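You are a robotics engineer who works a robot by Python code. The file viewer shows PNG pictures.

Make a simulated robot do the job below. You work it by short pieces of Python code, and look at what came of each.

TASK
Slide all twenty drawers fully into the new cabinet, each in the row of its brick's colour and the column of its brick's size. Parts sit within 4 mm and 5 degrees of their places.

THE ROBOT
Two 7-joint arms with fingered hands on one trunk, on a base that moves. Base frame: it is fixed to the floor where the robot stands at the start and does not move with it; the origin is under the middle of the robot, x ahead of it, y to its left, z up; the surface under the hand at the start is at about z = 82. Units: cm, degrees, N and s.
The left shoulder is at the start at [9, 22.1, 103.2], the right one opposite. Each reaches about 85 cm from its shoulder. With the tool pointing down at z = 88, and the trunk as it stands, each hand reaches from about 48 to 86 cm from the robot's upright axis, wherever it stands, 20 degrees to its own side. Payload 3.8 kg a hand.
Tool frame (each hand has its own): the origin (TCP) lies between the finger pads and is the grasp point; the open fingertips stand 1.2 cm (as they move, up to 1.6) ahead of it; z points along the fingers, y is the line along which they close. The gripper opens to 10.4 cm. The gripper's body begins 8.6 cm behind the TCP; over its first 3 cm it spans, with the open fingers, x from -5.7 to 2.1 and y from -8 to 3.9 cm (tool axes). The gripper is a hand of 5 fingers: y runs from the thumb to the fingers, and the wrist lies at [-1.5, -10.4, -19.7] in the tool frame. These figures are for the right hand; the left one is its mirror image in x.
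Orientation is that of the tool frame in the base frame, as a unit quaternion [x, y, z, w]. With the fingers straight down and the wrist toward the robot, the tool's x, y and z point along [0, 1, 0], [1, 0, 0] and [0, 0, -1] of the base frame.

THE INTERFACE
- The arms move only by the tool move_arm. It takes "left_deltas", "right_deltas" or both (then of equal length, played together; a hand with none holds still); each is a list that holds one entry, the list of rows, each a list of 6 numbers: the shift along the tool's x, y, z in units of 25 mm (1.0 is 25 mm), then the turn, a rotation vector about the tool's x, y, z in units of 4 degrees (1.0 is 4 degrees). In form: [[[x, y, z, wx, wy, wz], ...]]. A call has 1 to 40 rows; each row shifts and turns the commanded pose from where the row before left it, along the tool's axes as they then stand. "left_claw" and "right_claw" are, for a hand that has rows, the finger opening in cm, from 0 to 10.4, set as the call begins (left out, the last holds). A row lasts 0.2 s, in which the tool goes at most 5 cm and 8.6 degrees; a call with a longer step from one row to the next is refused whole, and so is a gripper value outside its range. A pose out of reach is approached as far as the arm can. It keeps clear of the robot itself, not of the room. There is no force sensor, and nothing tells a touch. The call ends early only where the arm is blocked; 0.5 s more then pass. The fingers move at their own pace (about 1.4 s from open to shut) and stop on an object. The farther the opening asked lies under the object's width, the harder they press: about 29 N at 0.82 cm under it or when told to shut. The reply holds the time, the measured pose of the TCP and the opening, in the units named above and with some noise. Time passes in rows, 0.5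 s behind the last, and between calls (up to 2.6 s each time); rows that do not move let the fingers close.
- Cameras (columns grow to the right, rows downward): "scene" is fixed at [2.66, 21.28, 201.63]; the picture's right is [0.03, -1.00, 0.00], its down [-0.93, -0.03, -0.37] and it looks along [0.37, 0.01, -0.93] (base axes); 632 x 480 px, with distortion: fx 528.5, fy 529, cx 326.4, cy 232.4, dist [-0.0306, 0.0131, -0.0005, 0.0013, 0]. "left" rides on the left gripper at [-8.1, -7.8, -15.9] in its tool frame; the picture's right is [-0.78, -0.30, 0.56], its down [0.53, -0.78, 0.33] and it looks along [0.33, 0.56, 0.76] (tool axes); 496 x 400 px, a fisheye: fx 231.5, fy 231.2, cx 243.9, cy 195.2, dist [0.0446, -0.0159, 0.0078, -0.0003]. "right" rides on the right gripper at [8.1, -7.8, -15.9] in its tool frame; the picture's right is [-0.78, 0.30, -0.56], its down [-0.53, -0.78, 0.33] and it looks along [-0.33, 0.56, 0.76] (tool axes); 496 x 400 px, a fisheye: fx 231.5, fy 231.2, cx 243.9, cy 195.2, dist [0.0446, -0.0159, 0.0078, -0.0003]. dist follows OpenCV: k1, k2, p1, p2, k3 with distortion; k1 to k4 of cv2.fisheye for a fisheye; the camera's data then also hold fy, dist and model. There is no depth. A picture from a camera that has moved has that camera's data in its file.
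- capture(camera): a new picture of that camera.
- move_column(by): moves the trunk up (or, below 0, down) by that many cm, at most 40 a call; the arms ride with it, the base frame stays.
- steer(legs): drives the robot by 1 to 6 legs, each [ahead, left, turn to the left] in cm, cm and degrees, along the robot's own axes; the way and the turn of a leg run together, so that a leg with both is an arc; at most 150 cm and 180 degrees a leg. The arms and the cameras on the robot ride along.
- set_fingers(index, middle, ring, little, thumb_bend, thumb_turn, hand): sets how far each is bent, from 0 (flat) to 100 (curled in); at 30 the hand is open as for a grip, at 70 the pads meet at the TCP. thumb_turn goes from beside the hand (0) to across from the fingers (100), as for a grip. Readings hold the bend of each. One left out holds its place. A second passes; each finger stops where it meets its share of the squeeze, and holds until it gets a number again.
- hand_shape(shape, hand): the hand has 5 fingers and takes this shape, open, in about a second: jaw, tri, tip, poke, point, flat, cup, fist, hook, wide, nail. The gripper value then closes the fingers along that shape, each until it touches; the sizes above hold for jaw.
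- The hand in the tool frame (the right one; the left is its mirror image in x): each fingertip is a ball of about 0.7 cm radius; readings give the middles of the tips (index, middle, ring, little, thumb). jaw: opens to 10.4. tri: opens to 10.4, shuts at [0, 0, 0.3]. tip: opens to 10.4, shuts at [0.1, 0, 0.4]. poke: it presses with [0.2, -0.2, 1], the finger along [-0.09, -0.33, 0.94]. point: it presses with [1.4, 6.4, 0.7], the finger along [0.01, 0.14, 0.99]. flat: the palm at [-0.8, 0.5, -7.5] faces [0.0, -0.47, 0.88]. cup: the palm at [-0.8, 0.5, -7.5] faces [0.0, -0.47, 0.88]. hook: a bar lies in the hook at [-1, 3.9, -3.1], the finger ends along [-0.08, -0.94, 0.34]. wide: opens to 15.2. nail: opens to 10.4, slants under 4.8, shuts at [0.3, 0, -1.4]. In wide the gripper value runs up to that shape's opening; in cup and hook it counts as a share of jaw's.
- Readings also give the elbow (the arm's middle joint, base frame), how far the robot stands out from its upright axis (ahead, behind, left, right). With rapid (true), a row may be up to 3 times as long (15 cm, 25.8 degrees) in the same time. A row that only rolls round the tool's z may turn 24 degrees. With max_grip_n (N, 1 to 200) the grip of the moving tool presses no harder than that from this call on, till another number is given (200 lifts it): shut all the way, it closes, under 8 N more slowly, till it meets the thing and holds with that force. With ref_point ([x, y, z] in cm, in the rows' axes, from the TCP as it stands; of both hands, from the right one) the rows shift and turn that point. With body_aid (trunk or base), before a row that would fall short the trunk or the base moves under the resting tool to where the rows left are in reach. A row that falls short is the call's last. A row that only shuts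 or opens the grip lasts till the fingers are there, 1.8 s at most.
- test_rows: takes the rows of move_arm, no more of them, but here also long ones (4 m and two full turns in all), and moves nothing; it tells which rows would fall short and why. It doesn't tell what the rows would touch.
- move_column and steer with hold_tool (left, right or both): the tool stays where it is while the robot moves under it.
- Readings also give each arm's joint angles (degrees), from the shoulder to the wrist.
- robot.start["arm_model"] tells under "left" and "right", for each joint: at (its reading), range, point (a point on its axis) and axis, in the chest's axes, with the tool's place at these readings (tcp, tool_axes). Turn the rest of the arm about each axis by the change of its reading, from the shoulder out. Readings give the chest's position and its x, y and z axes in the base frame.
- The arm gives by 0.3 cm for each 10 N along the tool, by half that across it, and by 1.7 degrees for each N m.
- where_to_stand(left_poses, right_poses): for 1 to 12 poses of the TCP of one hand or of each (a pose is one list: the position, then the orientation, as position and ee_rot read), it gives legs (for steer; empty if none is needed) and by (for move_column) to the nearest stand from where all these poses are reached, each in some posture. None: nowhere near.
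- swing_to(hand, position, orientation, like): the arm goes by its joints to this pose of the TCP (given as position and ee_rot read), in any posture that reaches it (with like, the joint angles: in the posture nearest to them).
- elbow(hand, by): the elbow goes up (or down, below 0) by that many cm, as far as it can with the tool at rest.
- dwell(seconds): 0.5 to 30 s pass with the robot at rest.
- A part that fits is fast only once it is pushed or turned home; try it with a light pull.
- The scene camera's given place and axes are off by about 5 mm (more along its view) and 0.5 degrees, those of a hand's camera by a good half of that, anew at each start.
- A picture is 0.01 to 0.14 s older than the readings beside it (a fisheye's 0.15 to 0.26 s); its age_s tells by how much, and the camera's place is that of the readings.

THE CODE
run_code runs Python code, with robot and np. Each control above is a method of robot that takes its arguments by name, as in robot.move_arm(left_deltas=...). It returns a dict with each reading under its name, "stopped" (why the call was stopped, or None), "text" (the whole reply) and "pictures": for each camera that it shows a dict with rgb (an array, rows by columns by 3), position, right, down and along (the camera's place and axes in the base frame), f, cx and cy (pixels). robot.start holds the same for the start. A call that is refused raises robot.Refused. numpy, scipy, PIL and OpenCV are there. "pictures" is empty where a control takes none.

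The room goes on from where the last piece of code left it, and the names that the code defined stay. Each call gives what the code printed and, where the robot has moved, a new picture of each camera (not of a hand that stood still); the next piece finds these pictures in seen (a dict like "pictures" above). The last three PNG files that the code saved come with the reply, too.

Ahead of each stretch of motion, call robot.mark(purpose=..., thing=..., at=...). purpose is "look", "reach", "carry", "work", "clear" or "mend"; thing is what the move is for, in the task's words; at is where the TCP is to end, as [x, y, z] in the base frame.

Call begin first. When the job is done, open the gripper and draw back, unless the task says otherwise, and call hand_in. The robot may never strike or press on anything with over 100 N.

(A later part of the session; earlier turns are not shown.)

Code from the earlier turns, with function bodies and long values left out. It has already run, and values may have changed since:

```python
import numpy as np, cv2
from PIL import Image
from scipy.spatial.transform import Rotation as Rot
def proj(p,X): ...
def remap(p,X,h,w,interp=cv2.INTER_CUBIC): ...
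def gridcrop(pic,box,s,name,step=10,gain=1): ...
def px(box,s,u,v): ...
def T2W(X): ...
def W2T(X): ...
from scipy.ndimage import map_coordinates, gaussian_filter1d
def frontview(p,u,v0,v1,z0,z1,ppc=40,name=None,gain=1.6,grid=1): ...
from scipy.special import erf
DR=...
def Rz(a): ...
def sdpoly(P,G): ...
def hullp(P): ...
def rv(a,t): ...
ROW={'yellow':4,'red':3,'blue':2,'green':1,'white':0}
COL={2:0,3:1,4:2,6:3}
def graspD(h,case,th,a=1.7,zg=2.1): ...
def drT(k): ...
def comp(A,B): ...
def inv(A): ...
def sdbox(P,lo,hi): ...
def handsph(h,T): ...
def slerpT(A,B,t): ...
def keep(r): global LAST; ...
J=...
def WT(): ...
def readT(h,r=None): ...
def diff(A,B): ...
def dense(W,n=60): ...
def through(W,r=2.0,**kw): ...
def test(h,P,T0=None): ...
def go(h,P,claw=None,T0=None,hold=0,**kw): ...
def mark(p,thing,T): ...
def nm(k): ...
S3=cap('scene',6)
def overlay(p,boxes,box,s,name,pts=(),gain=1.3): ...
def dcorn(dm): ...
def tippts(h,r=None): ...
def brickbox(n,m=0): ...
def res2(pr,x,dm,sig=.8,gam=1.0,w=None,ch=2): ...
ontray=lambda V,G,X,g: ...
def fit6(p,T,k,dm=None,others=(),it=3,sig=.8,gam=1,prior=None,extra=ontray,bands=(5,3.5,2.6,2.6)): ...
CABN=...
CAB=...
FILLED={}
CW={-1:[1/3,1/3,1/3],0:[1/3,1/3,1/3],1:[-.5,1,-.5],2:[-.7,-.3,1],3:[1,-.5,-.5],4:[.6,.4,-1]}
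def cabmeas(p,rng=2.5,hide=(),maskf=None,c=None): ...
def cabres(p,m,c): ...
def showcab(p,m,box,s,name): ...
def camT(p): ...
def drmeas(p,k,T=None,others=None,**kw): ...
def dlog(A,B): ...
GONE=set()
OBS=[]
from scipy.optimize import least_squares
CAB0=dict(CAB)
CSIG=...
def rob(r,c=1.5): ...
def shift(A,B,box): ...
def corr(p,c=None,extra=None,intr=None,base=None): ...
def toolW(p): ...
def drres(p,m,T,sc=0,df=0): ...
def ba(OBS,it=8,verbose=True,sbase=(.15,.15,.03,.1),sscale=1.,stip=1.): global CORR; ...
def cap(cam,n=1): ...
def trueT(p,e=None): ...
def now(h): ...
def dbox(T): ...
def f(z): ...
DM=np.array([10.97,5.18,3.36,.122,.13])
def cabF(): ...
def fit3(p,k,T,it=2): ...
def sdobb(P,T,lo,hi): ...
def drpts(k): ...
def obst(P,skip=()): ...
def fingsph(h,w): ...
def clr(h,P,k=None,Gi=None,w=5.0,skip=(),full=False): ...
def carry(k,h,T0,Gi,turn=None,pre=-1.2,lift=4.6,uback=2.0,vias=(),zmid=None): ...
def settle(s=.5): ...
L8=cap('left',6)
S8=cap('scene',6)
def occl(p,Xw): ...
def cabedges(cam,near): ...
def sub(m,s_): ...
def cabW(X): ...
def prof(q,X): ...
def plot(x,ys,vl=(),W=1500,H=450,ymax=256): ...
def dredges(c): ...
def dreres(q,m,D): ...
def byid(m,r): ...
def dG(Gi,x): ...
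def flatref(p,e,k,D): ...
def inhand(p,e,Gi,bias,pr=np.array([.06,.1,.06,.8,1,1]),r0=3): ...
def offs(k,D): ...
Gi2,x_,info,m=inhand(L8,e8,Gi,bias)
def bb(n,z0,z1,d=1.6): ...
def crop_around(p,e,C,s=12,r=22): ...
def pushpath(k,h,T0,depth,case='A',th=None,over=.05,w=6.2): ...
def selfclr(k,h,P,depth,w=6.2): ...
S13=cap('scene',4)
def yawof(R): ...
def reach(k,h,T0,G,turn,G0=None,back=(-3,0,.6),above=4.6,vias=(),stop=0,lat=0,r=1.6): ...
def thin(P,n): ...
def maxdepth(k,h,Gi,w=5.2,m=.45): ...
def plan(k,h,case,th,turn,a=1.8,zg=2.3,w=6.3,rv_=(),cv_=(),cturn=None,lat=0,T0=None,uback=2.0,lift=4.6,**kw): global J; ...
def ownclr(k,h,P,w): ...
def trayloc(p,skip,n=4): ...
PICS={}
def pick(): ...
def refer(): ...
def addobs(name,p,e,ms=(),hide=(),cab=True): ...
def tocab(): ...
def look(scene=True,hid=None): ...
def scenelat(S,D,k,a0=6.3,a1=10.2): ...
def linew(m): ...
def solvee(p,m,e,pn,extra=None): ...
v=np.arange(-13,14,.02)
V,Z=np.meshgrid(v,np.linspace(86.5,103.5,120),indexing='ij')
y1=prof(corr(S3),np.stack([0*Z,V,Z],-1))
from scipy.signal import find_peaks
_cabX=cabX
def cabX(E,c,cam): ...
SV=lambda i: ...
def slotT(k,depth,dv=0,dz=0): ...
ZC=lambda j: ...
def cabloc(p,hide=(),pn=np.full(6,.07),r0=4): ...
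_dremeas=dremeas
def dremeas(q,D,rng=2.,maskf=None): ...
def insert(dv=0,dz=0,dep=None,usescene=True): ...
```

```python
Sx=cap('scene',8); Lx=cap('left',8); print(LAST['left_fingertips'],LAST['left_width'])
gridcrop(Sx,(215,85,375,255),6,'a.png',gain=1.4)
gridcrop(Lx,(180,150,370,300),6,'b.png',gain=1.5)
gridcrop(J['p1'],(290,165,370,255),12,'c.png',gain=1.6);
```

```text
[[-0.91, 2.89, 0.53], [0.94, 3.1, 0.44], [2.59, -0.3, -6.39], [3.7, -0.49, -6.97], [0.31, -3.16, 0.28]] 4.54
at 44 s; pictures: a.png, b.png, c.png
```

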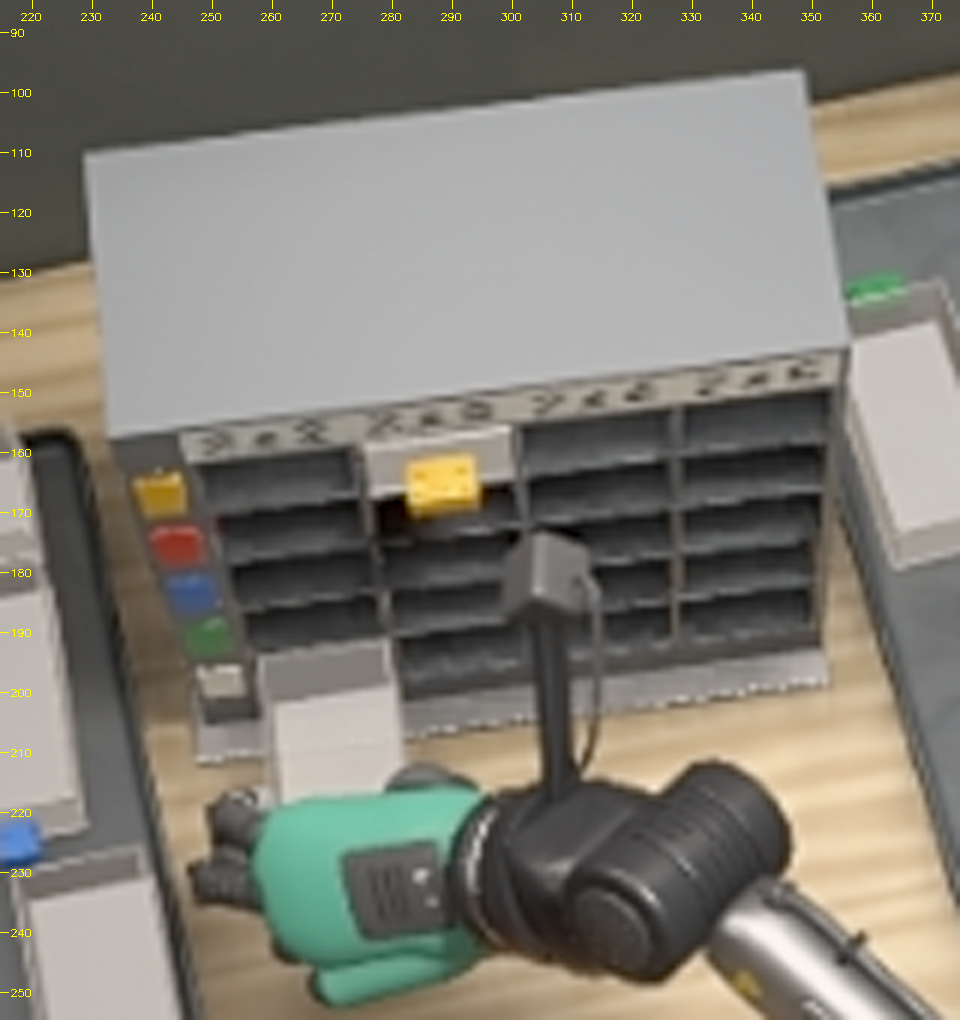

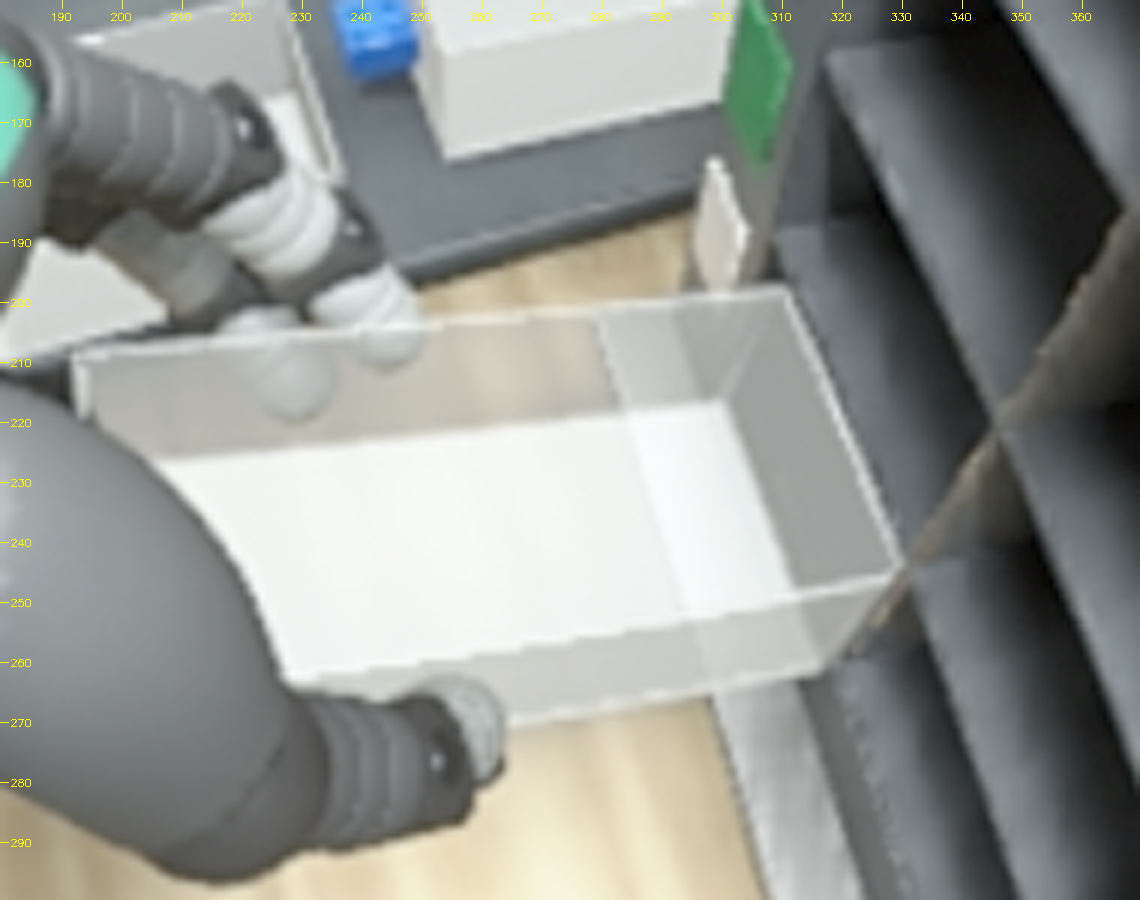

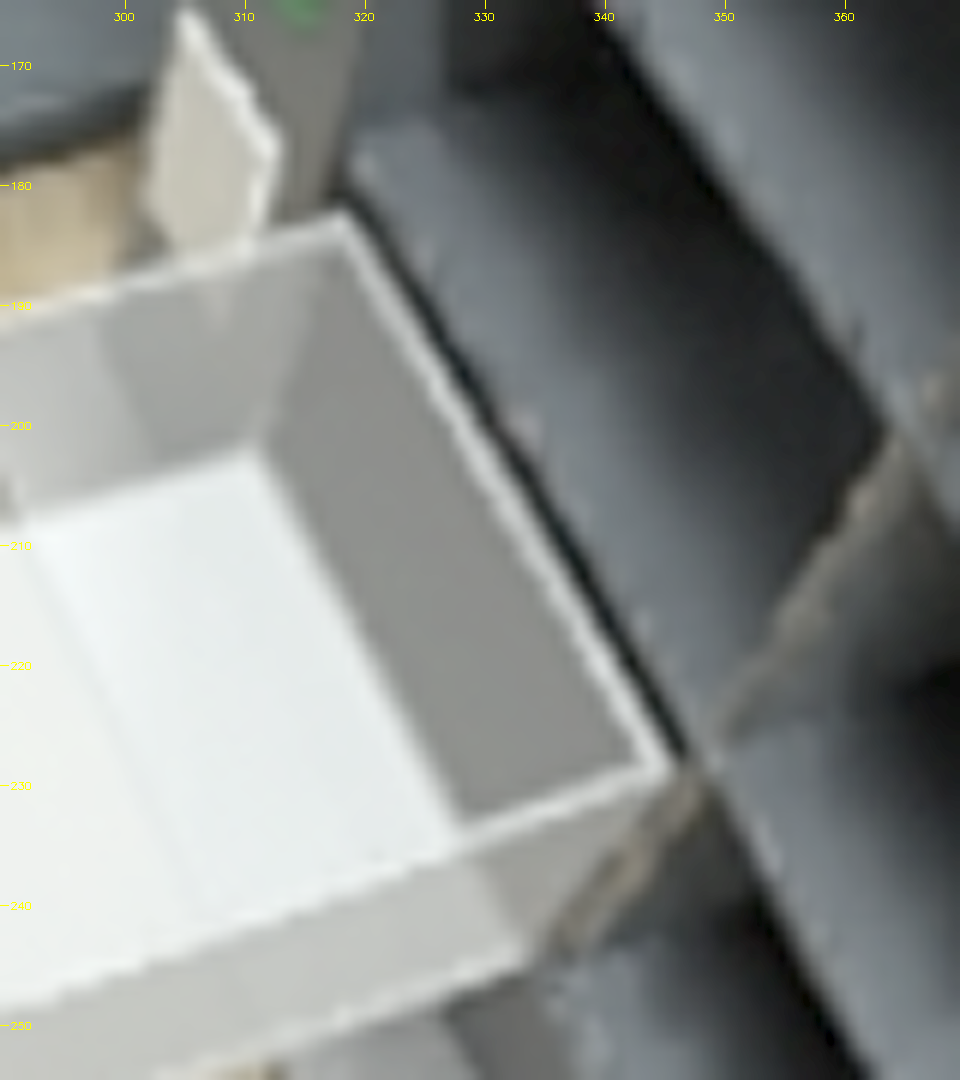

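```python
def fitcorners(p,e,G0,pts):
    q=corr(p,extra=e);T=trueT(p,e); C=dcorn(DM)
    def f(x):
        D=comp(T,dG(G0,x)); return np.r_[np.concatenate([proj(q,T2W(C[i]@D[1].T+D[0]))[0]-uv for i,uv in pts.items()]),x[1:3]/[.2,1],x[3:]/10]
    so=least_squares(f,np.zeros(6)); print('corner fit',so.x,so.fun[:-5]); return dG(G0,so.x)
p1=J['p1']; e1,m1,_=cabloc(p1,[dbox(slotT('R1',0))]); print(e1,diff(trueT(p1,J['e']),trueT(p1,e1)))
G1=dG(J['Gn'],np.array([-.85,0,0,0,1,-.5])); G1,x,info,mm=inhand(p1,e1,G1,J['bias'],pr=np.array([.3,.15,.2,1.5,2,2])); print(x,info,'from pre',dlog(J['Gn'],G1))
print('entry',*offs('R1',comp(trueT(p1,e1),G1)),'| if it had not slipped',*offs('R1',comp(trueT(p1,e1),J['Gn'])))
# base of the cabinet in the frontal picture
o=[o for o in OBS if o['name']=='R1ref'][0]; q=corr(o['p'],extra=o['e'])
frontview(q,0,-13,14,82,98,54,'a.png',gain=1.9)
z=np.arange(82,98,.02);A=[]
for o in OBS:
    if o['name'] in('R1ref','L7','R1pre','L0'):
        q=corr(o['p'],extra=o['e']); print(o['name']); Z,V=np.meshgrid(z,np.linspace(-4.5,-1.5,20),indexing='ij'); A.append(prof(q,np.stack([0*Z,V,Z],-1)))
Image.fromarray(plot(z,A,[ZC(j)+s_ for j in range(4) for s_ in(-1.68,1.68)],ymax=150,H=600)).save('b.png')
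```

```text
[-0.01  0.01  0.   -0.14  0.03  0.08] [-0.08  0.14 -0.13  0.02  0.02  0.05]
[ 0.02  0.01 -0.01 -0.18  1.04 -0.31] {0: (11, 0.01), 1: (17, 0.01), 7: (8, 0.04), 8: (11, -0.13), 11: (8, -0.01)} from pre [-0.86 -0.04 -0.12 -0.17  2.04 -0.81]
entry [ 0.1  -0.06 -0.43] [-10.86   0.04  -0.02] [-0.12  2.16 -0.5 ] | if it had not slipped [ 0.96  0.07 -0.12] [-10.01   0.01  -0.1 ] [0.06 0.12 0.31]
L0
L7
R1ref
R1pre
at 44 s; pictures: a.png, b.png
```

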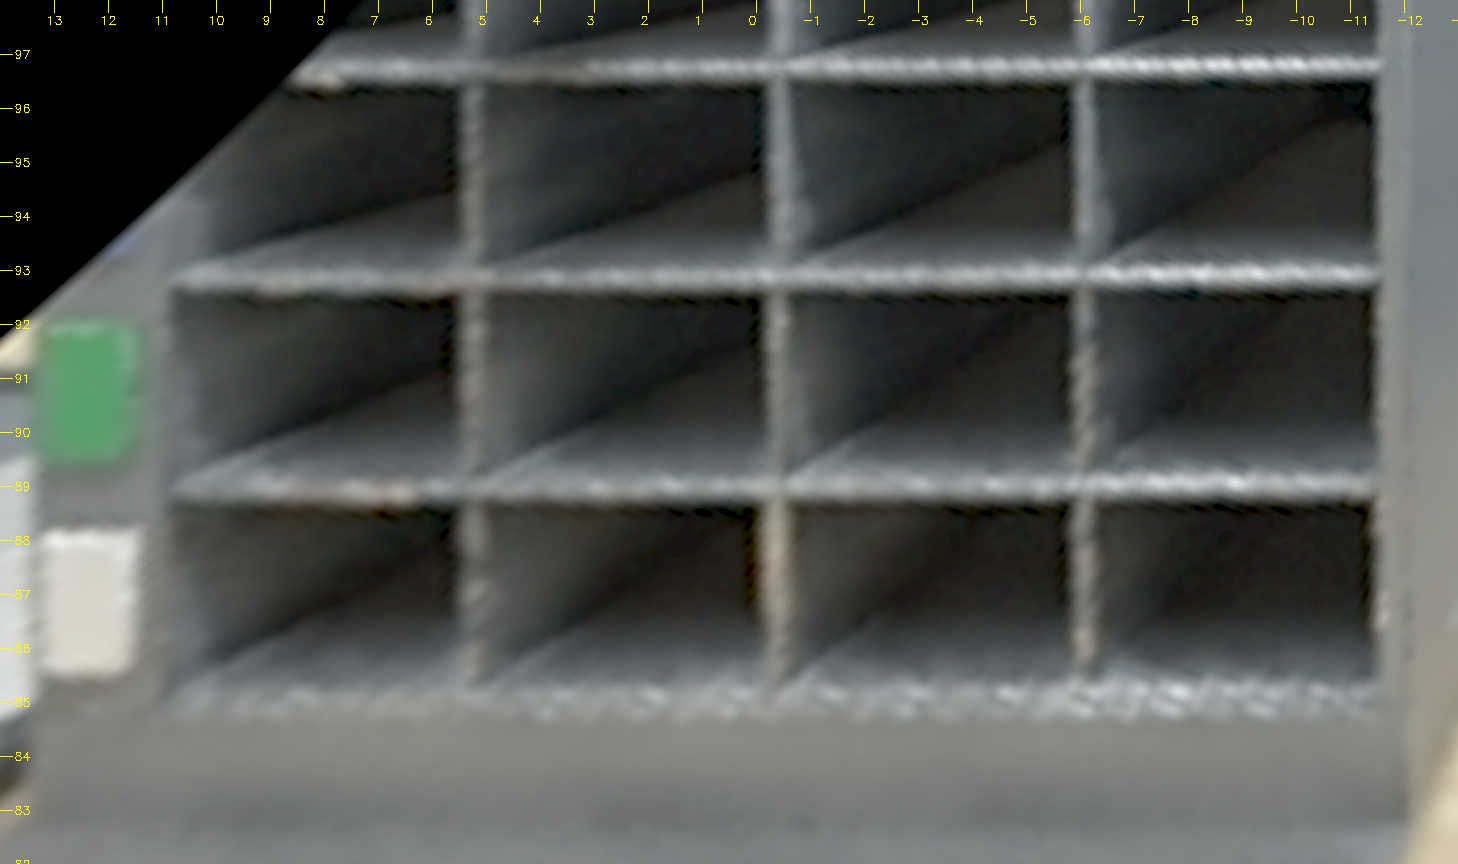

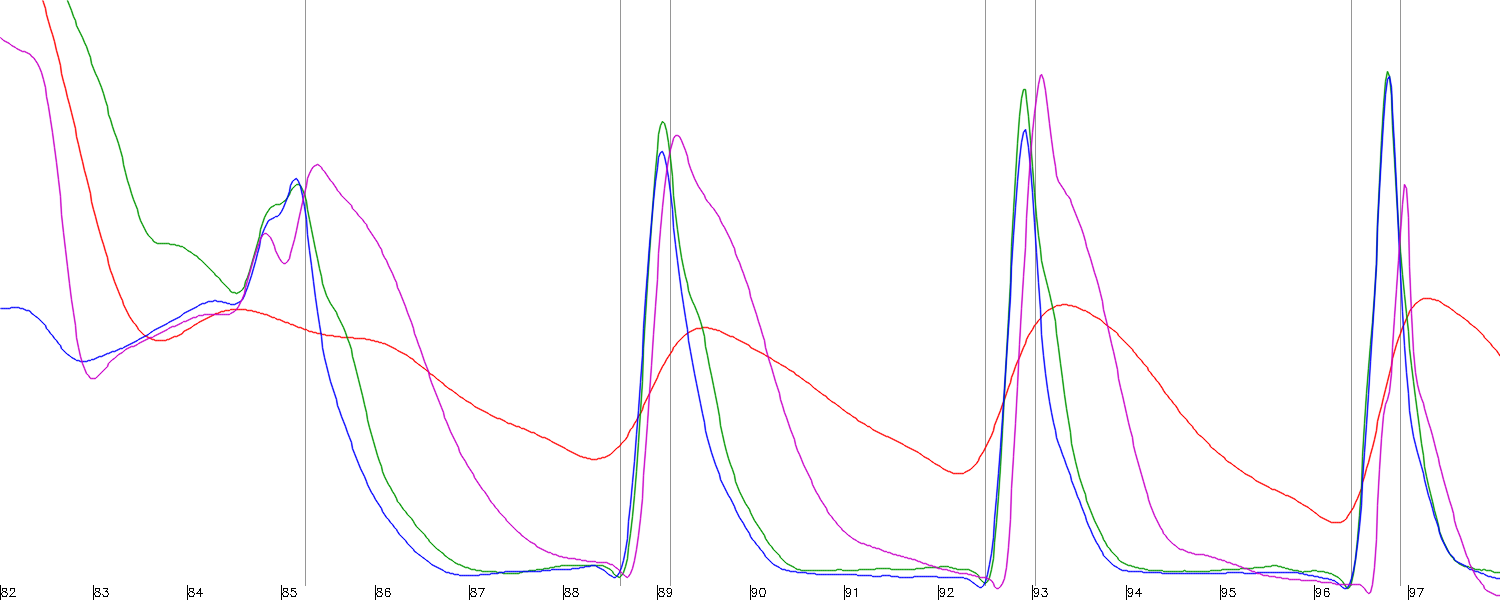

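```python
CP=np.zeros(3)
def cpT(cp=None): cp=CP if cp is None else cp; return np.array([cp[0],cp[1],0.]),Rz(cp[2])
def toC(X,cp=None): T=cpT(cp); return (np.asarray(X)-T[0])@T[1]
def frC(X,cp=None): T=cpT(cp); return np.asarray(X)@T[1].T+T[0]
def cabF(): return comp(cpT(),(np.array([CAB['du'],0,0.]),Rz(CAB['yaw'])))
def cabW(X): T=cabF(); return T2W(np.asarray(X)@T[1].T+T[0])
def cabres(p,m,c,cp=None):
    cp=m.get('cp',np.zeros((1,3)))[0] if cp is None else cp
    return np.sum((proj(p,T2W(frC(cabX(m['E'],c,toC(W2T(p['position']),cp)),cp)))-m['uv'])*m['n'],1)
def cabmeas(p,rng=2.5,hide=(),maskf=None,c=None,cp=None):
    cp=CP.copy() if cp is None else cp; W_=lambda X:T2W(frC(X,cp))
    c=c or CAB; cam=toC(W2T(p['position']),cp); near=p['cam']!='scene' and np.linalg.norm(cam-[0,0,98])<42
    E,TG,IN,CHN=cabedges(cam,near); X=cabX(E,c,cam); Xw=W_(X); uv=proj(p,Xw)
    tg=proj(p,W_(X+TG*.1))-uv; ln=np.linalg.norm(tg,axis=1,keepdims=True); tg/=ln; n=np.c_[-tg[:,1],tg[:,0]]; n*=np.sign(np.sum(n*(proj(p,W_(X+IN*.1))-uv),1))[:,None]
    H_,Wd=p['rgb'].shape[:2]; ok=(uv[:,0]>6)&(uv[:,1]>6)&(uv[:,0]<Wd-7)&(uv[:,1]<H_-7)&~occl(p,Xw)
    if p['cam']!='scene': ok&=np.hypot(uv[:,0]-p['cx'],uv[:,1]-p['cy'])<255
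    if cam[0]>-4: ok&=np.isin(E[:,0],(6,7,8,9))
    for C in list(hide)+[frC(brickbox(n_,.1)+[0,SV(i),ZC(j)-1.75],cp) for (i,j),n_ in FILLED.items()]:
        ok&=sdpoly(hullp(proj(p,T2W(C))),uv)>(3.5 if near else 2)
    if maskf: ok&=maskf(uv)
    ss=np.arange(-rng-1,rng+1.01,.125); im=p['rgb'].astype(np.float32); out=[]
    for a in np.where(ok)[0]:
        Q=(uv[a]+ss[:,None,None]*n[a]+(np.linspace(-1,1,5)*min(ln[a,0]*3,4))[None,:,None]*tg[a]).astype(np.float32)
        pf=(cv2.remap(im,Q[...,0],Q[...,1],cv2.INTER_CUBIC)@np.array(CW[CHN[a]])).mean(1); g=gaussian_filter1d(pf,3,order=1)*8
        gi=g[8:-8]; b=gi.argmax()
        if b in (0,len(gi)-1) or gi[b]<7: continue
        d=.5*(gi[b-1]-gi[b+1])/(gi[b-1]-2*gi[b]+gi[b+1]); out.append([a,*(uv[a]+n[a]*(ss[8+b]+d*.125)),*n[a]])
    out=np.array(out).reshape(-1,5); return dict(E=E[out[:,0].astype(int)],uv=out[:,1:3],n=out[:,3:5],cp=np.tile(cp,(len(out),1)))
def cabbox(P):
    Q=toC(P); c=[sdbox(Q,[0,-12.15,80],[11.6,13.6,106.9])]
    for (i,j),n in FILLED.items(): c.append(sdbox(Q,[-1.55,SV(i)-.4*n,ZC(j)-.6],[.2,SV(i)+.4*n,ZC(j)+.65]))
    return np.minimum.reduce(c)
def obst(P,skip=()):
    c=[cabbox(P),30-P[...,0],sdbox(P,[5.5,-90,138],[30,90,200]),sdbox(P,[-28,-49,70],[28,50,82.2])]
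    for o in DR:
        if o in GONE or o in skip: continue
        c.append(sdobb(P,drT(o),[0,-2.6,0],[11,2.6,3.4])); c.append(sdobb(P,drT(o),[-1.6,-.4*DR[o][4],1.1],[0,.4*DR[o][4],2.4]))
    return np.minimum.reduce(c)
def env(P): return np.minimum.reduce([sdbox(toC(P),[0,-12.15,80],[11.6,13.6,106.9]),30-P[...,0],sdbox(P,[5,-90,138],[30,90,200]),sdbox(P,[-28,-49,70],[28,50,86])])
def handclr(h,T):
    P,r=handsph(h,T); return (np.minimum.reduce([cabbox(P),30-P[...,0],sdbox(P,[5.5,-90,138],[30,90,200])])-r).min()
def dremeas(q,D,rng=2.,maskf=None):
    cam=toC(W2T(q['position'])); bk=toC(D[0]+D[1]@[10.9,0,DM[2]]); top=bk[2]
    def mf(uv,PT):
        PT_=toC(PT); ins=(PT_[:,0]>CAB['du']+.05)&(np.abs(PT_[:,1])<12)&(top>87.5); s_=(CAB['du']-cam[0])/(PT_[:,0]-cam[0]); Q=cam+(PT_-cam)*s_[:,None]
        ok=~ins|((Q[:,2]<top-.5)&(np.abs(Q[:,1]-bk[1])<2.2)); return ok if maskf is None else ok&maskf(uv,PT)
    return _dremeas(q,D,rng,mf)
def topfit(S,cp,rngs=(3,1.5)):
    """cabinet pose from the top face and the marks in a scene picture"""
    q=corr(S); c=CAB; cor=np.array([[c['du'],c['right']],[c['du']+c['back'],c['right']],[c['du']+c['back'],c['left']],[c['du'],c['left']]]); cor=np.c_[cor,np.full(4,c['top'])]; im=S['rgb'].astype(np.float32).mean(2)
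    for rng in rngs:
        X=[];UV=[];N=[]
        for a in range(4):
            A,B=cor[a],cor[(a+1)%4]
            for t in np.linspace(.06,.94,24):
                x=A*(1-t)+B*t; uv=proj(q,T2W(frC(x,cp)))[0]; tg=proj(q,T2W(frC(x+(B-A)*.01,cp)))[0]-uv; tg/=np.linalg.norm(tg); n=np.array([-tg[1],tg[0]]); n*=np.sign(n@(proj(q,T2W(frC(cor.mean(0),cp)))[0]-uv))
                ss=np.arange(-rng-1,rng+1.01,.125); Q=(uv+ss[:,None,None]*n+np.linspace(-1.5,1.5,5)[None,:,None]*tg).astype(np.float32); pf=cv2.remap(im,Q[...,0],Q[...,1],cv2.INTER_CUBIC).mean(1)
                g=gaussian_filter1d(pf,3,order=1)[8:-8]*8; b=g.argmax()
                if 0<b<len(g)-1 and g[b]>25 and 120<pf[-1]<185: X.append(x);UV.append(uv+n*(ss[8+b]+.125*.5*(g[b-1]-g[b+1])/(g[b-1]-2*g[b]+g[b+1])));N.append(n)
        so=least_squares(lambda x:np.r_[np.sum((proj(q,T2W(frC(np.array(X),x)))-UV)*N,1),(x-cp)*.05],cp,loss='cauchy',f_scale=.3); cp=so.x
    return cp,len(X)
cp0,n=topfit(S3,np.zeros(3)); print(cp0,n,topfit(S13,np.zeros(3)),topfit(J['S'],np.zeros(3)))
q=corr(Sx); c=CAB; cor=np.array([[c['du'],c['right'],c['top']],[c['du']+c['back'],c['right'],c['top']],[c['du']+c['back'],c['left'],c['top']],[c['du'],c['left'],c['top']]])
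uv=np.array([px((215,85),6,*a) for a in [(850,345),(803,68),(84,153),(107,437)]])
cp=least_squares(lambda x:(proj(q,T2W(frC(cor,x)))-uv).ravel(),np.zeros(3)).x; cp1,n=topfit(Sx,cp); print(cp,cp1,n)
def relcp(cp): T=comp(cpT(cp),inv(cpT(cp0))); return np.array([T[0][0],T[0][1],yawof(T[1])])
CP=relcp(cp1); print('CP',CP,'centre moved',frC([5.7,.7,0])-[5.7,.7,0])
ex,mx,_=cabloc(Lx,[dbox(slotT('R1',0))],r0=5); print(ex,len(mx['E']),np.std(cabres(corr(Lx,extra=ex),mx,CAB)))
b=lambda u,v:px((180,150),6,u,v)
Gx=fitcorners(Lx,ex,J['Gn'],{10:b(785,286),9:b(905,570),11:b(73,355),14:b(724,400),1:b(828,670)})
Gx,x,info,mm=inhand(Lx,ex,Gx,J['bias'],pr=np.array([.3,.15,.3,2,2,2])); print(x,info); print(*offs('R1',comp(trueT(Lx,ex),Gx)),'tcp in drawer',inv(Gx)[0])
```

```text
[ 0.03 -0.    0.33] 69 (array([ 0.03, -0.06,  0.38]), 57) (array([ 0.03, -0.  ,  0.32]), 71)
[ 2.69  0.09 -6.11] [ 2.7   0.12 -6.24] 75
CP [ 2.67  0.13 -6.57] centre moved [ 2.72 -0.53  0.  ]
[-0.05 -0.1  -0.16  0.06 -0.04  0.12] 104 0.39595998838251983
corner fit [-2.07  0.23  0.49 -2.15  9.77 -6.54] [-0.01 -0.51  0.75  0.43 -0.15  0.36 -0.08  0.53 -0.4  -0.4 ]
[ 0.05  0.04 -0.04  0.77  0.85 -0.27] {0: (9, -0.03), 1: (14, -0.0), 7: (8, 0.0), 8: (8, -0.12), 11: (8, 0.0)}
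[ 0.25 -0.11 -0.95] [-10.56  -0.14   0.9 ] [-1.79  9.72  0.29] tcp in drawer [ 4.01 -0.01  2.4 ]
at 44 s; pictures: none, as the robot has not moved
```

```python
def floorz(j): return ZC(j)-1.76+.012*(4-j)
def hookT(k,d,hz,al,dv=0):
    i,j=COL[DR[k][4]],ROW[DR[k][3]]; R=rv([0,1,0],-np.radians(al)); return comp(cabF(),(np.array([d,SV(i)+CAB['dv']+.31+dv,floorz(j)+hz])-R@[DM[0],0,0],R))
def hookoff(k,D):
    """far lower edge: depth, sideways, height over the shelf; then roll, nose-up, yaw"""
    E=comp(inv(hookT(k,DM[0],0,0)),D); y,p_,r=Rot.from_matrix(E[1]).as_euler('ZYX',degrees=True); return np.r_[E[0]+E[1]@[DM[0],0,0],r,-p_,y]
print([round(floorz(j),2) for j in range(5)],hookoff('R1',comp(trueT(Lx,ex),Gx)))
k='R1';h='left';T0=trueT(Lx,ex); A=(T0[0]+cabF()[1]@[-1.6,0,.1],T0[1]); B=comp(hookT(k,-1.1,.35,10),inv(Gx))
P=through([T0,A,B],r=.5,v=1.5,w=5); print(len(P),test(h,P,T0),clr(h,P,k,Gx,full=True).T,np.array([hookoff(k,comp(T,Gx)) for T in P]))
mark('mend',nm(k),B); r_=go(h,P,T0=T0); settle()
J['Gi']=Gx;J['Gn']=Gx
def look(scene=True,pr=np.array([.06,.1,.06,.8,1.3,1]),r0=3):
    k,h=J['k'],J['h']; p=cap(h,6); J['p']=p; PICS[k,'pre',LAST['time_s']]=p; G0=J.get('Gn') or J['Gi']; D=comp(trueT(p),G0)
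    S=cap('scene',5); J['S']=S; cabcheck(S)
    e,m,C=cabloc(p,[dbox(D)]); J['e']=e; J['m']=m
    J['Gn'],x,info,mm=inhand(p,e,G0,J['bias'],pr,r0); D=comp(trueT(p,e),J['Gn']); J['D']=D; J['sl']=scenelat(S,D,k)
    print('e',e,'n',len(m['E']),'rms',np.std(cabres(corr(p,extra=e),m,CAB)).round(2),'slip',x,info); print('vision',hookoff(k,D),'kinem',hookoff(k,comp(trueT(p),J['Gn'])),'scene',J['sl'] and [float(a) for a in J['sl']])
    q=corr(p,extra=e); box=(190,100,420,320) if h=='left' else (68,100,298,320); s=3.5; im=gridcrop(p,box,s,None,step=20,gain=1.5)
    for a in m['uv']: cv2.circle(im,tuple(np.round((a-box[:2]+.5)*s-.5).astype(int)),2,(0,255,0),-1)
    for a in mm['uv']: cv2.circle(im,tuple(np.round((a-box[:2]+.5)*s-.5).astype(int)),2,(255,0,255),-1)
    B=dbox(hookT(k,0,.1,0))[[1,2,6,5,1]]
    cv2.polylines(im,[np.round(((proj(q,T2W(B))-box[:2]+.5)*s-.5)*16).astype(np.int32)],False,(255,0,0),1,cv2.LINE_AA,4)
    c=proj(corr(S),T2W(D[0]+D[1]@[9,0,2]))[0].astype(int); overlay(S,[dbox(D)],(c[0]-30,c[1]-55,c[0]+30,c[1]+55),7,'t.png'); b=np.array(Image.open('t.png')); import os; os.remove('t.png')
    Image.fromarray(np.hstack([im,b])).save('a.png')
def cabcheck(S):
    global CP
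    T=comp(cpT(),cpT(cp0)); c,n=topfit(S,np.array([T[0][0],T[0][1],yawof(T[1])])); c=relcp(c); d=c-CP
    if n>40 and (np.abs(d[:2]).max()>.09 or abs(d[2])>.25): print('CABINET MOVED',d,n); CP=c
    else: print('cabinet',d,n)
look(pr=np.array([.3,.15,.2,2,2,3]),r0=6)
```

```text
[85.22, 89.1, 92.98, 96.86, 100.74] [-0.03 -0.16 -0.89 -1.78 -9.73  0.14]
8 every row is in reach [[ 4.89  5.47  5.08  4.64  3.93  3.32  2.92  2.71]
 [ 4.06  4.01  3.76  3.49  3.23  3.04  2.89  2.81]
 [-0.08  0.79  1.15  1.26  1.24  1.18  1.15  1.15]] [[-0.47 -0.16 -0.86 -1.78 -9.73  0.14]
 [-1.34 -0.16 -0.81 -1.77 -9.64  0.14]
 [-1.46 -0.12 -0.59 -1.42 -5.74  0.16]
 [-1.31 -0.09 -0.35 -1.04 -1.47  0.15]
 [-1.2  -0.05 -0.1  -0.66  2.81  0.12]
 [-1.13 -0.02  0.12 -0.33  6.41  0.07]
 [-1.11 -0.01  0.27 -0.11  8.8   0.03]
 [-1.1   0.    0.35  0.   10.    0.  ]]
left t=46.3 rows=8 err [ 0.39 -0.64 -0.27 -0.51 -0.23 -0.12] w 4.52 q [  9  13  37  74  -4 -28  77]
cabinet [ 0.   -0.    0.01] 75
e [ 0.03 -0.03  0.01  0.11  0.07  0.22] n 117 rms 0.48 slip [ 0.14 -0.04  0.02  0.52  0.71  1.54] {0: (9, -0.01), 1: (14, 0.01), 7: (7, -0.01), 8: (8, -0.04), 10: (11, 0.0), 11: (8, -0.05)}
vision [-0.32 -0.43 -0.1  -0.27  9.53  1.5 ] kinem [-0.51 -0.47  0.07 -0.24  9.51  1.51] scene [-0.01, -0.16, 24.0]
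at 47 s; pictures: scene, left, a.png
```

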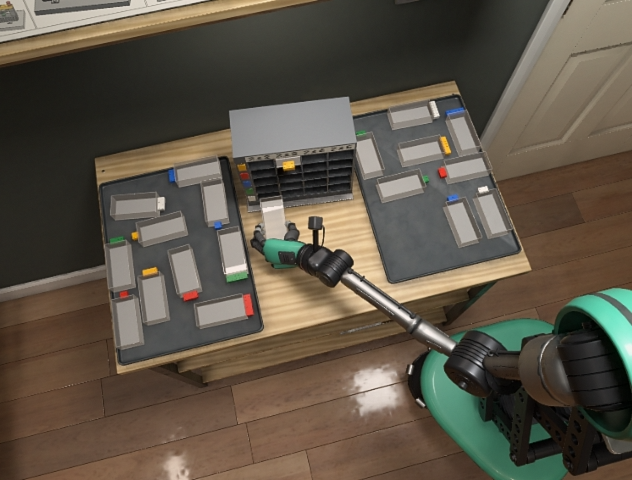

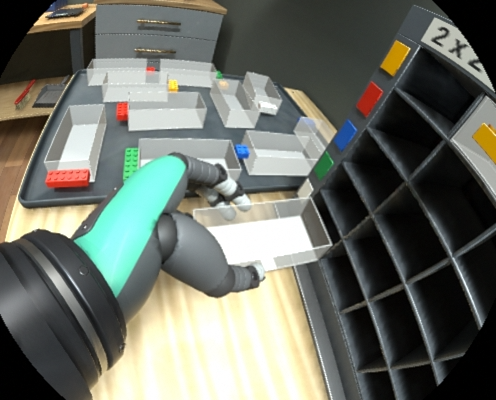

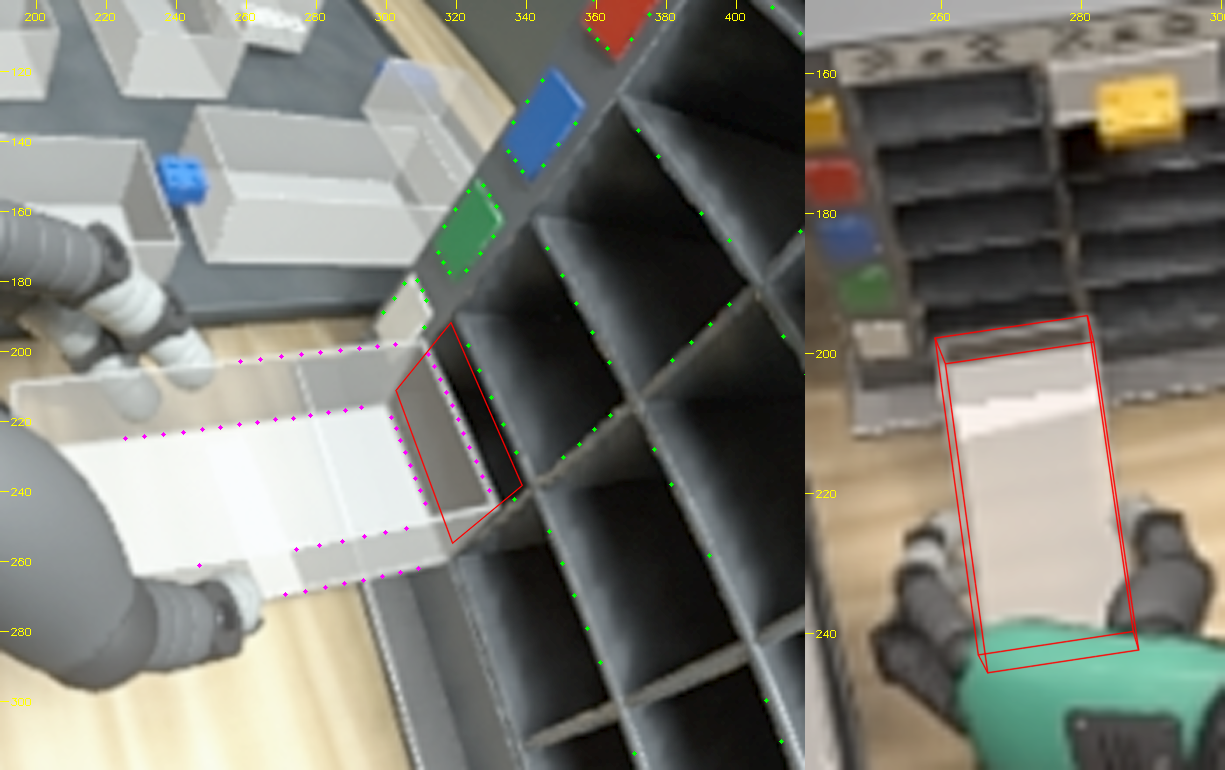

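```python
p=J['p'];m=J['m']
def rtab(p,e,m):
    r=cabres(corr(p,extra=e),m,CAB);E=m['E']; key=[(int(a[0]),int(a[2]) if a[0] in(0,10,11) else int(a[1]),int(a[4])) for a in E]
    return {k_:(key.count(k_),round(float(np.median([x for x,kk in zip(r,key) if kk==k_])),2)) for k_ in sorted(set(key))}
print(rtab(p,J['e'],m))
for pn in (.3,):
    e,C=solvee(p,m,J['e'],np.full(6,pn)); print(pn,e,np.sqrt(np.diag(C)),hookoff('R1',comp(trueT(p,e),J['Gn'])),np.std(cabres(corr(p,extra=e),m,CAB))); print(rtab(p,e,m))
et,ms=trayloc(p,'R1'); print('tray',et,len(ms),hookoff('R1',comp(trueT(p,et),J['Gn'])))
frontview(corr(p,extra=J['e']),0,-14,15,82,108,36,'b.png',gain=1.8) if False else None
def cfront(q,name,v0=-13,v1=15,z0=82,z1=108,ppc=38,u=0,gain=1.8):
    Z,V=np.meshgrid(z1-np.arange(int((z1-z0)*ppc))/ppc,v1-np.arange(int((v1-v0)*ppc))/ppc,indexing='ij'); c=remap(q,cabW(np.stack([0*Z+u,V,Z],-1)),*Z.shape); c=(255*(c/255.)**(1/gain)).astype(np.uint8)
    for i in range(4):
        for j in range(5):
            v=SV(i)+CAB['dv']+.31; cv2.rectangle(c,(int((v1-v-2.59)*ppc),int((z1-floorz(j)-3.46)*ppc)),(int((v1-v+2.59)*ppc),int((z1-floorz(j)-.1)*ppc)),(255,0,0),1)
    Image.fromarray(c).save(name)
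cfront(corr(p,extra=J['e']),'b.png')
```

```text
{(0, 0, 0): (17, -0.34), (0, 1, 0): (13, 0.19), (0, 2, 0): (8, 1.15), (0, 3, 0): (5, -0.46), (1, 0, -1): (13, 0.34), (1, 3, 1): (8, 0.1), (3, 0, 0): (4, -0.05), (4, 0, 0): (3, -0.49), (10, 0, 1): (3, -0.69), (10, 1, -1): (3, 0.05), (10, 1, 1): (3, -0.83), (10, 2, -1): (3, -0.08), (10, 3, -1): (3, -0.16), (10, 4, -1): (3, -0.33), (11, 0, -1): (1, 0.13), (11, 0, 1): (3, 0.19), (11, 1, -1): (3, 0.13), (11, 1, 1): (3, 0.02), (11, 2, -1): (3, -0.04), (11, 2, 1): (3, 0.14), (11, 3, -1): (3, 0.01), (11, 3, 1): (3, -0.03), (11, 4, -1): (3, -0.2), (11, 4, 1): (3, -0.18)}
0.3 [-0.   -0.16  0.04  0.08  0.08  0.25] [0.14 0.11 0.12 0.04 0.07 0.03] [-0.29 -0.42 -0.11 -0.25  9.66  1.45] 0.4927713701037288
{(0, 0, 0): (17, -0.41), (0, 1, 0): (13, 0.26), (0, 2, 0): (8, 1.29), (0, 3, 0): (5, -0.33), (1, 0, -1): (13, 0.39), (1, 3, 1): (8, -0.02), (3, 0, 0): (4, 0.06), (4, 0, 0): (3, -0.35), (10, 0, 1): (3, -0.56), (10, 1, -1): (3, -0.06), (10, 1, 1): (3, -0.78), (10, 2, -1): (3, -0.11), (10, 3, -1): (3, -0.11), (10, 4, -1): (3, -0.24), (11, 0, -1): (1, 0.24), (11, 0, 1): (3, 0.07), (11, 1, -1): (3, 0.21), (11, 1, 1): (3, -0.09), (11, 2, -1): (3, -0.0), (11, 2, 1): (3, 0.09), (11, 3, -1): (3, -0.01), (11, 3, 1): (3, -0.01), (11, 4, -1): (3, -0.28), (11, 4, 1): (3, -0.11)}
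tray [ 0.06  0.02 -0.12  0.09  0.02 -0.04] 4 [-0.45 -0.55  0.08 -0.26  9.42  1.42]
at 47 s; pictures: b.png
```

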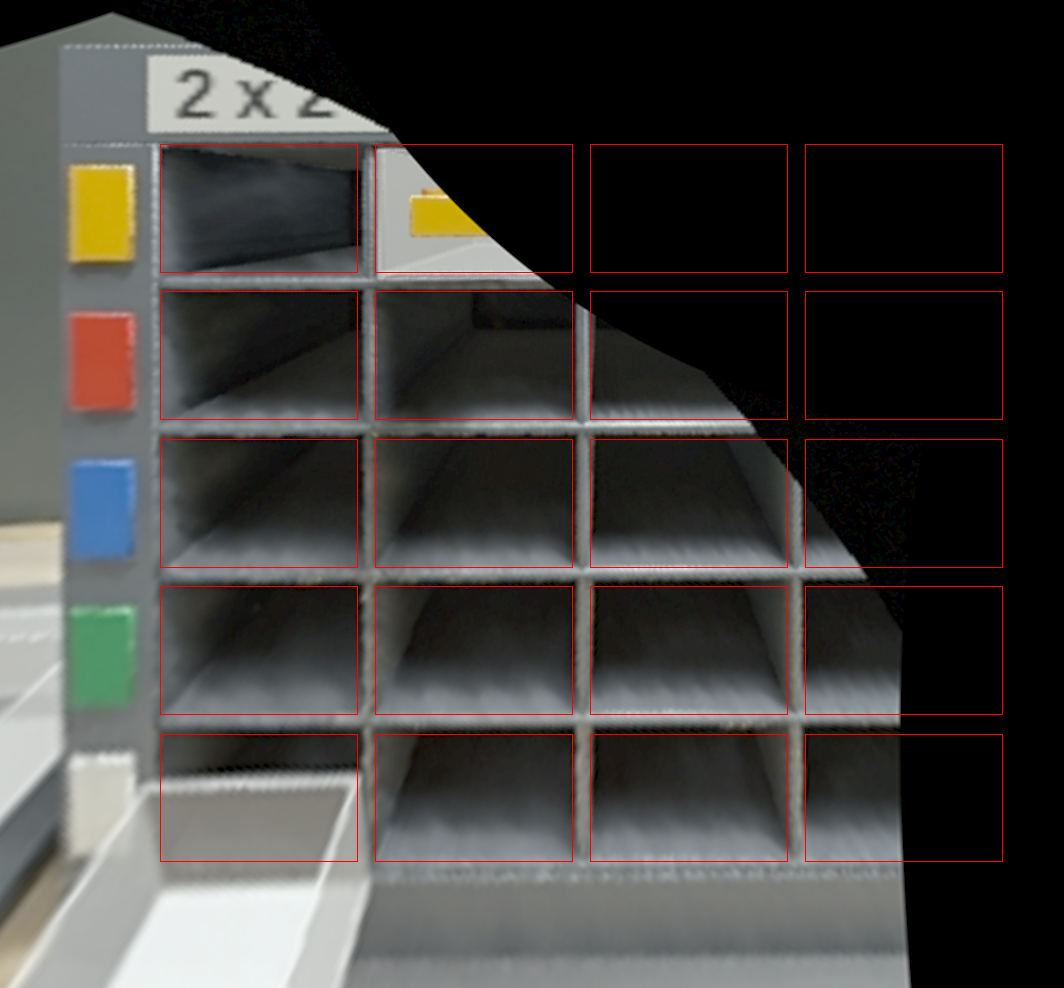

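```python
def backedge(p,Gi):
    """where the far floor edge shows along the drawer, against where the grip model puts it (cm)"""
    q=corr(p); D=comp(trueT(p),Gi); a=np.arange(8.6,12.2,.02); sg=np.sign((D[1].T@(W2T(q['position'])-D[0]))[1]); A,Y=np.meshgrid(a,-sg*np.linspace(0,1.6,9),indexing='ij')
    uv=proj(q,T2W(np.stack([A,Y,0*A+DM[4]],-1).reshape(-1,3)@D[1].T+D[0])).astype(np.float32).reshape(*A.shape,2); pf=cv2.remap(q['rgb'][...,2].astype(np.float32),uv[...,0],uv[...,1],cv2.INTER_CUBIC).mean(1)
    g=-gaussian_filter1d(pf,3,order=1)*5; i=np.argmax(g>max(.5*g.max(),8)); i+=g[i:i+12].argmax(); return round(float(a[i]-(DM[0]-DM[3])),2),round(float(g[i]),1)
HOOK=[(.15,.35,10),(.45,.28,10),(.5,-.04,9),(.56,-.08,5),(.8,-.06,2),(1.3,0,.4)]
def hook(dv=0,dz=0,ew=.6,usescene=True):
    k,h=J['k'],J['h']; J['eu']=J['e']*ew; T0=trueT(J['p'],J['eu']); Gn=J['Gn']; o=hookoff(k,comp(T0,Gn)); ov=hookoff(k,J['D'])
    if usescene and J['sl'] is not None and abs(J['sl'][0])<.3: dv=dv-.5*(ov[1]+J['sl'][0]-o[1])
    J['dv']=dv; J['dz']=dz; seq=[(min(max(o[0]+.4,-.5),-.3),.35,10)]+HOOK
    P=[comp(hookT(k,d,z+dz,al,dv),inv(Gn)) for d,z,al in seq]; c=clr(h,P,k); print('dv',round(dv,2),c); assert c[:2].min()>.3
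    b0=backedge(J['p'],Gn); mark('carry',nm(k),comp(slotT(k,J['dep']),inv(Gn))); r=go(h,P,T0=T0); assert not r['stopped']
    p=cap(h,3); J['p1']=p; J['T1']=P[-1]; b1=backedge(p,Gn); G1,x,info,mm=inhand(p,J['eu'],Gn,J['bias'],np.array([.1,.1,.06,.8,2,1]),4); J['G1']=G1
    print('far edge',b0,b1,'slip',x,info); print('at entry',hookoff(k,comp(trueT(p,J['eu']),G1)))
    gridcrop(p,(240,130,390,290) if h=='left' else (98,130,248,290),4.5,'b.png',gain=1.4)
    J['ok']=abs(b1[0]-b0[0])<.3 and b1[1]>10 and np.abs(diff(P[-1],trueT(p,J['eu']))[:3]).max()<.3; return J['ok']
J['dep']=4.8
print(hook())
```

```text
dv -0.0 [2.43 2.49 9.  ]
left t=48.6 rows=7 err [ 0.01 -0.02  0.12  0.19  0.04  0.3 ] w 4.57 q [ 14  16  33  71  -9 -38  76]
far edge (0.05, 53.0) (0.09, 51.6) slip [ 0.   -0.    0.01  0.31 -0.19 -0.41] {0: (8, -0.04), 1: (14, 0.02), 7: (7, 0.04), 8: (7, 0.16), 11: (8, -0.01)}
at entry [ 1.41  0.01  0.02  0.48  0.54 -0.12]
True
at 49 s; pictures: scene, left, b.png
```

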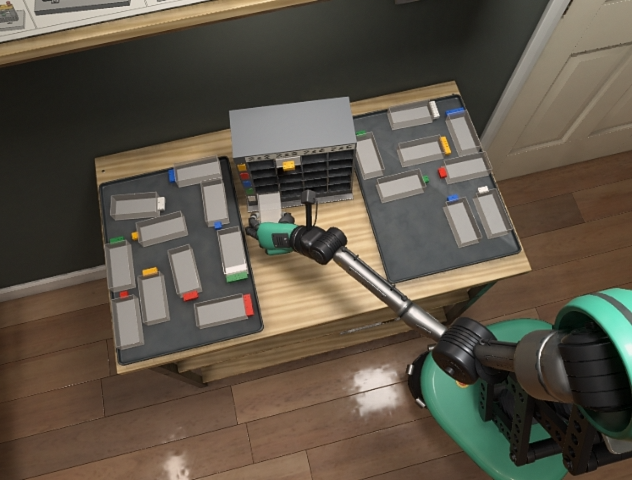

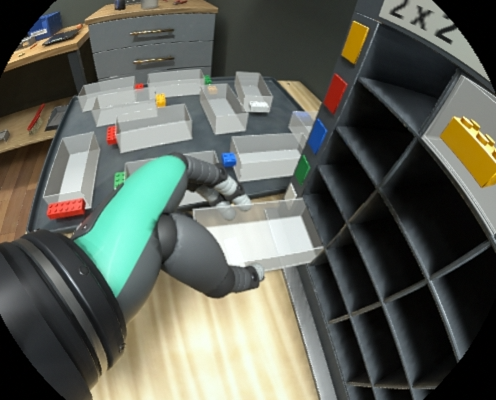

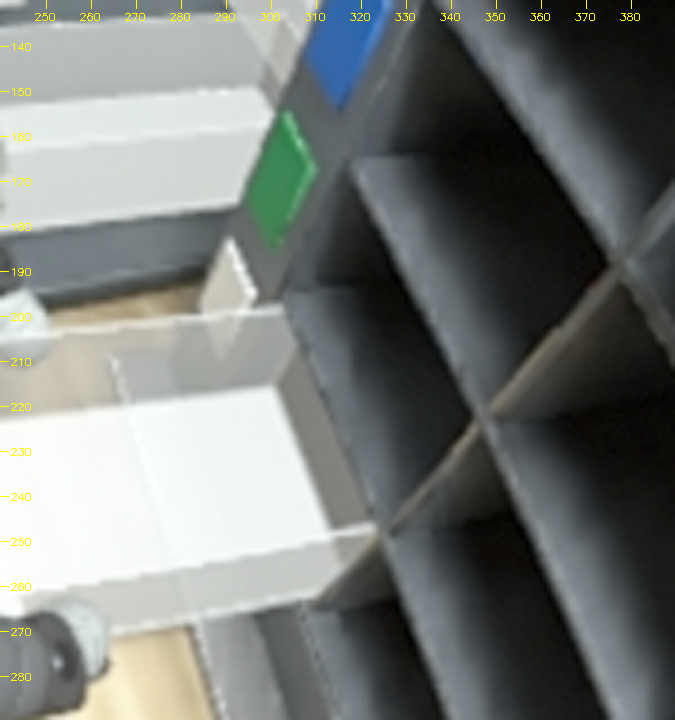

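```python
def slide(dep=None,grip=6):
    k,h=J['k'],J['h']; assert J['ok']; dep=dep or J['dep']; T1=trueT(J['p1'],J['eu']); Gm=slerpT(J['Gn'],J['G1'],.7); J['Gm']=Gm
    P=through([T1,comp(hookT(k,dep,.08+J['dz'],0,J['dv']),inv(Gm))],v=1.8); c=clr(h,P,k); assert c[:2].min()>.25,c
    r=go(h,P,T0=T1,claw=0,max_grip_n=grip); assert not r['stopped']
    p=cap(h,2); J['p2']=p; T=trueT(p,J['eu']); J['depth']=hookoff(k,comp(T,Gm))[0]
    box=(185,195,235,240) if h=='left' else (253,195,303,240)
    a=gridcrop(J['p1'],(170,150,300,300) if h=='left' else (188,150,318,300),4,None,step=20,gain=1.3);b=gridcrop(p,(170,150,300,300) if h=='left' else (188,150,318,300),4,None,step=20,gain=1.3); Image.fromarray(np.hstack([a,b])).save('c.png')
    S=cap('scene',3); cabcheck(S); print('depth',round(J['depth'],2)); return np.abs(diff(P[-1],T)[:3]).max()<.3
def pushpath(k,h,T0,depth,case='A',th=None,over=.2):
    tp=tippts(h); tip=tp[0 if case=='A' else 1]
    S=hookT(k,DM[0],0,0); R0=T0[1]; R1=R0 if th is None else S[1]@graspD(h,case,th)[1]
    at=lambda a,y,z,R:(S[0]+S[1]@[a,y,z]-R@tip,R)
    c=S[1].T@(T0[0]+R0@tip-S[0]); af=depth-DM[0]; zb=1.68; z1=zb-min(.3,.2*(1.6-af)/depth)*(depth<6.3)
    W=[T0,at(af-2.9,c[1],c[2]*.7+z1*.3,slerpT((c,R0),(c,R1),.8)[1]),at(af-3.15,0,z1,R1),at(af-2.3,0,z1,R1),at(-2.3+over,0,zb,R1)]
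    return through(W,r=.7,v=2.2,vend=.18)
def push(th=None,over=.2,w=6.2):
    k,h=J['k'],J['h']; mark('clear',nm(k),now(h)); keep(robot.move_arm(**{h+'_deltas':[[[0]*6]],h+'_claw':w},max_grip_n=10))
    T0=trueT(cap(h),J['eu']); P=pushpath(k,h,T0,J['depth'],J['case'],th,over); c=clr(h,dense(P,2),k,w=w); sc=selfclr(k,h,[T0]+P,J['depth']); tx=test(h,P,T0); print(c,sc[:15].min().round(2),tx); assert c[:2].min()>.25 and tx.startswith('every')
    mark('work',nm(k),P[-1]); r=go(h,P,T0=T0); FILLED[COL[DR[k][4]],ROW[DR[k][3]]]=DR[k][4]; seated()
def seated():
    k,h=J['k'],J['h']; p=cap(h,3); S=cap('scene',5); cabcheck(S); J['p3']=p; D=hookT(k,DM[0],0,0); B=bb(DR[k][4],1.2,2.16)@D[1].T+D[0]
    T=trueT(p,J['eu']); print('tip vs front',(T[0]+T[1]@p['tips'][0 if J['case']=='A' else 1]-D[0])@D[1],p['tips'][:2].ravel())
    Image.fromarray(np.hstack([crop_around(p,J['eu'],B,7,45),crop_around(S,None,B,15,21)])).save('d.png')
if slide(): push(th=33)
```

```text
left t=50.0 rows=5 err [-0.12 -0.    0.01  0.42 -0.08 -0.  ] w 4.58 q [ 22  17  31  64 -14 -37  78]
cabinet [ 0.   -0.    0.01] 75
depth 4.77
[2.69 1.51 9.  ] 0.46 every row is in reach
left t=54.7 rows=12 err [-0.15 -0.04  0.36 -0.38  0.22  0.08] w 6.19 q [ 19  18  26  70 -11 -49  72]
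cabinet [ 0. -0.  0.] 75
tip vs front [-2.15  0.04  1.86] [-0.85  3.72  0.45  0.75  3.74  0.37]
at 55 s; pictures: scene, left, c.png, d.png
```

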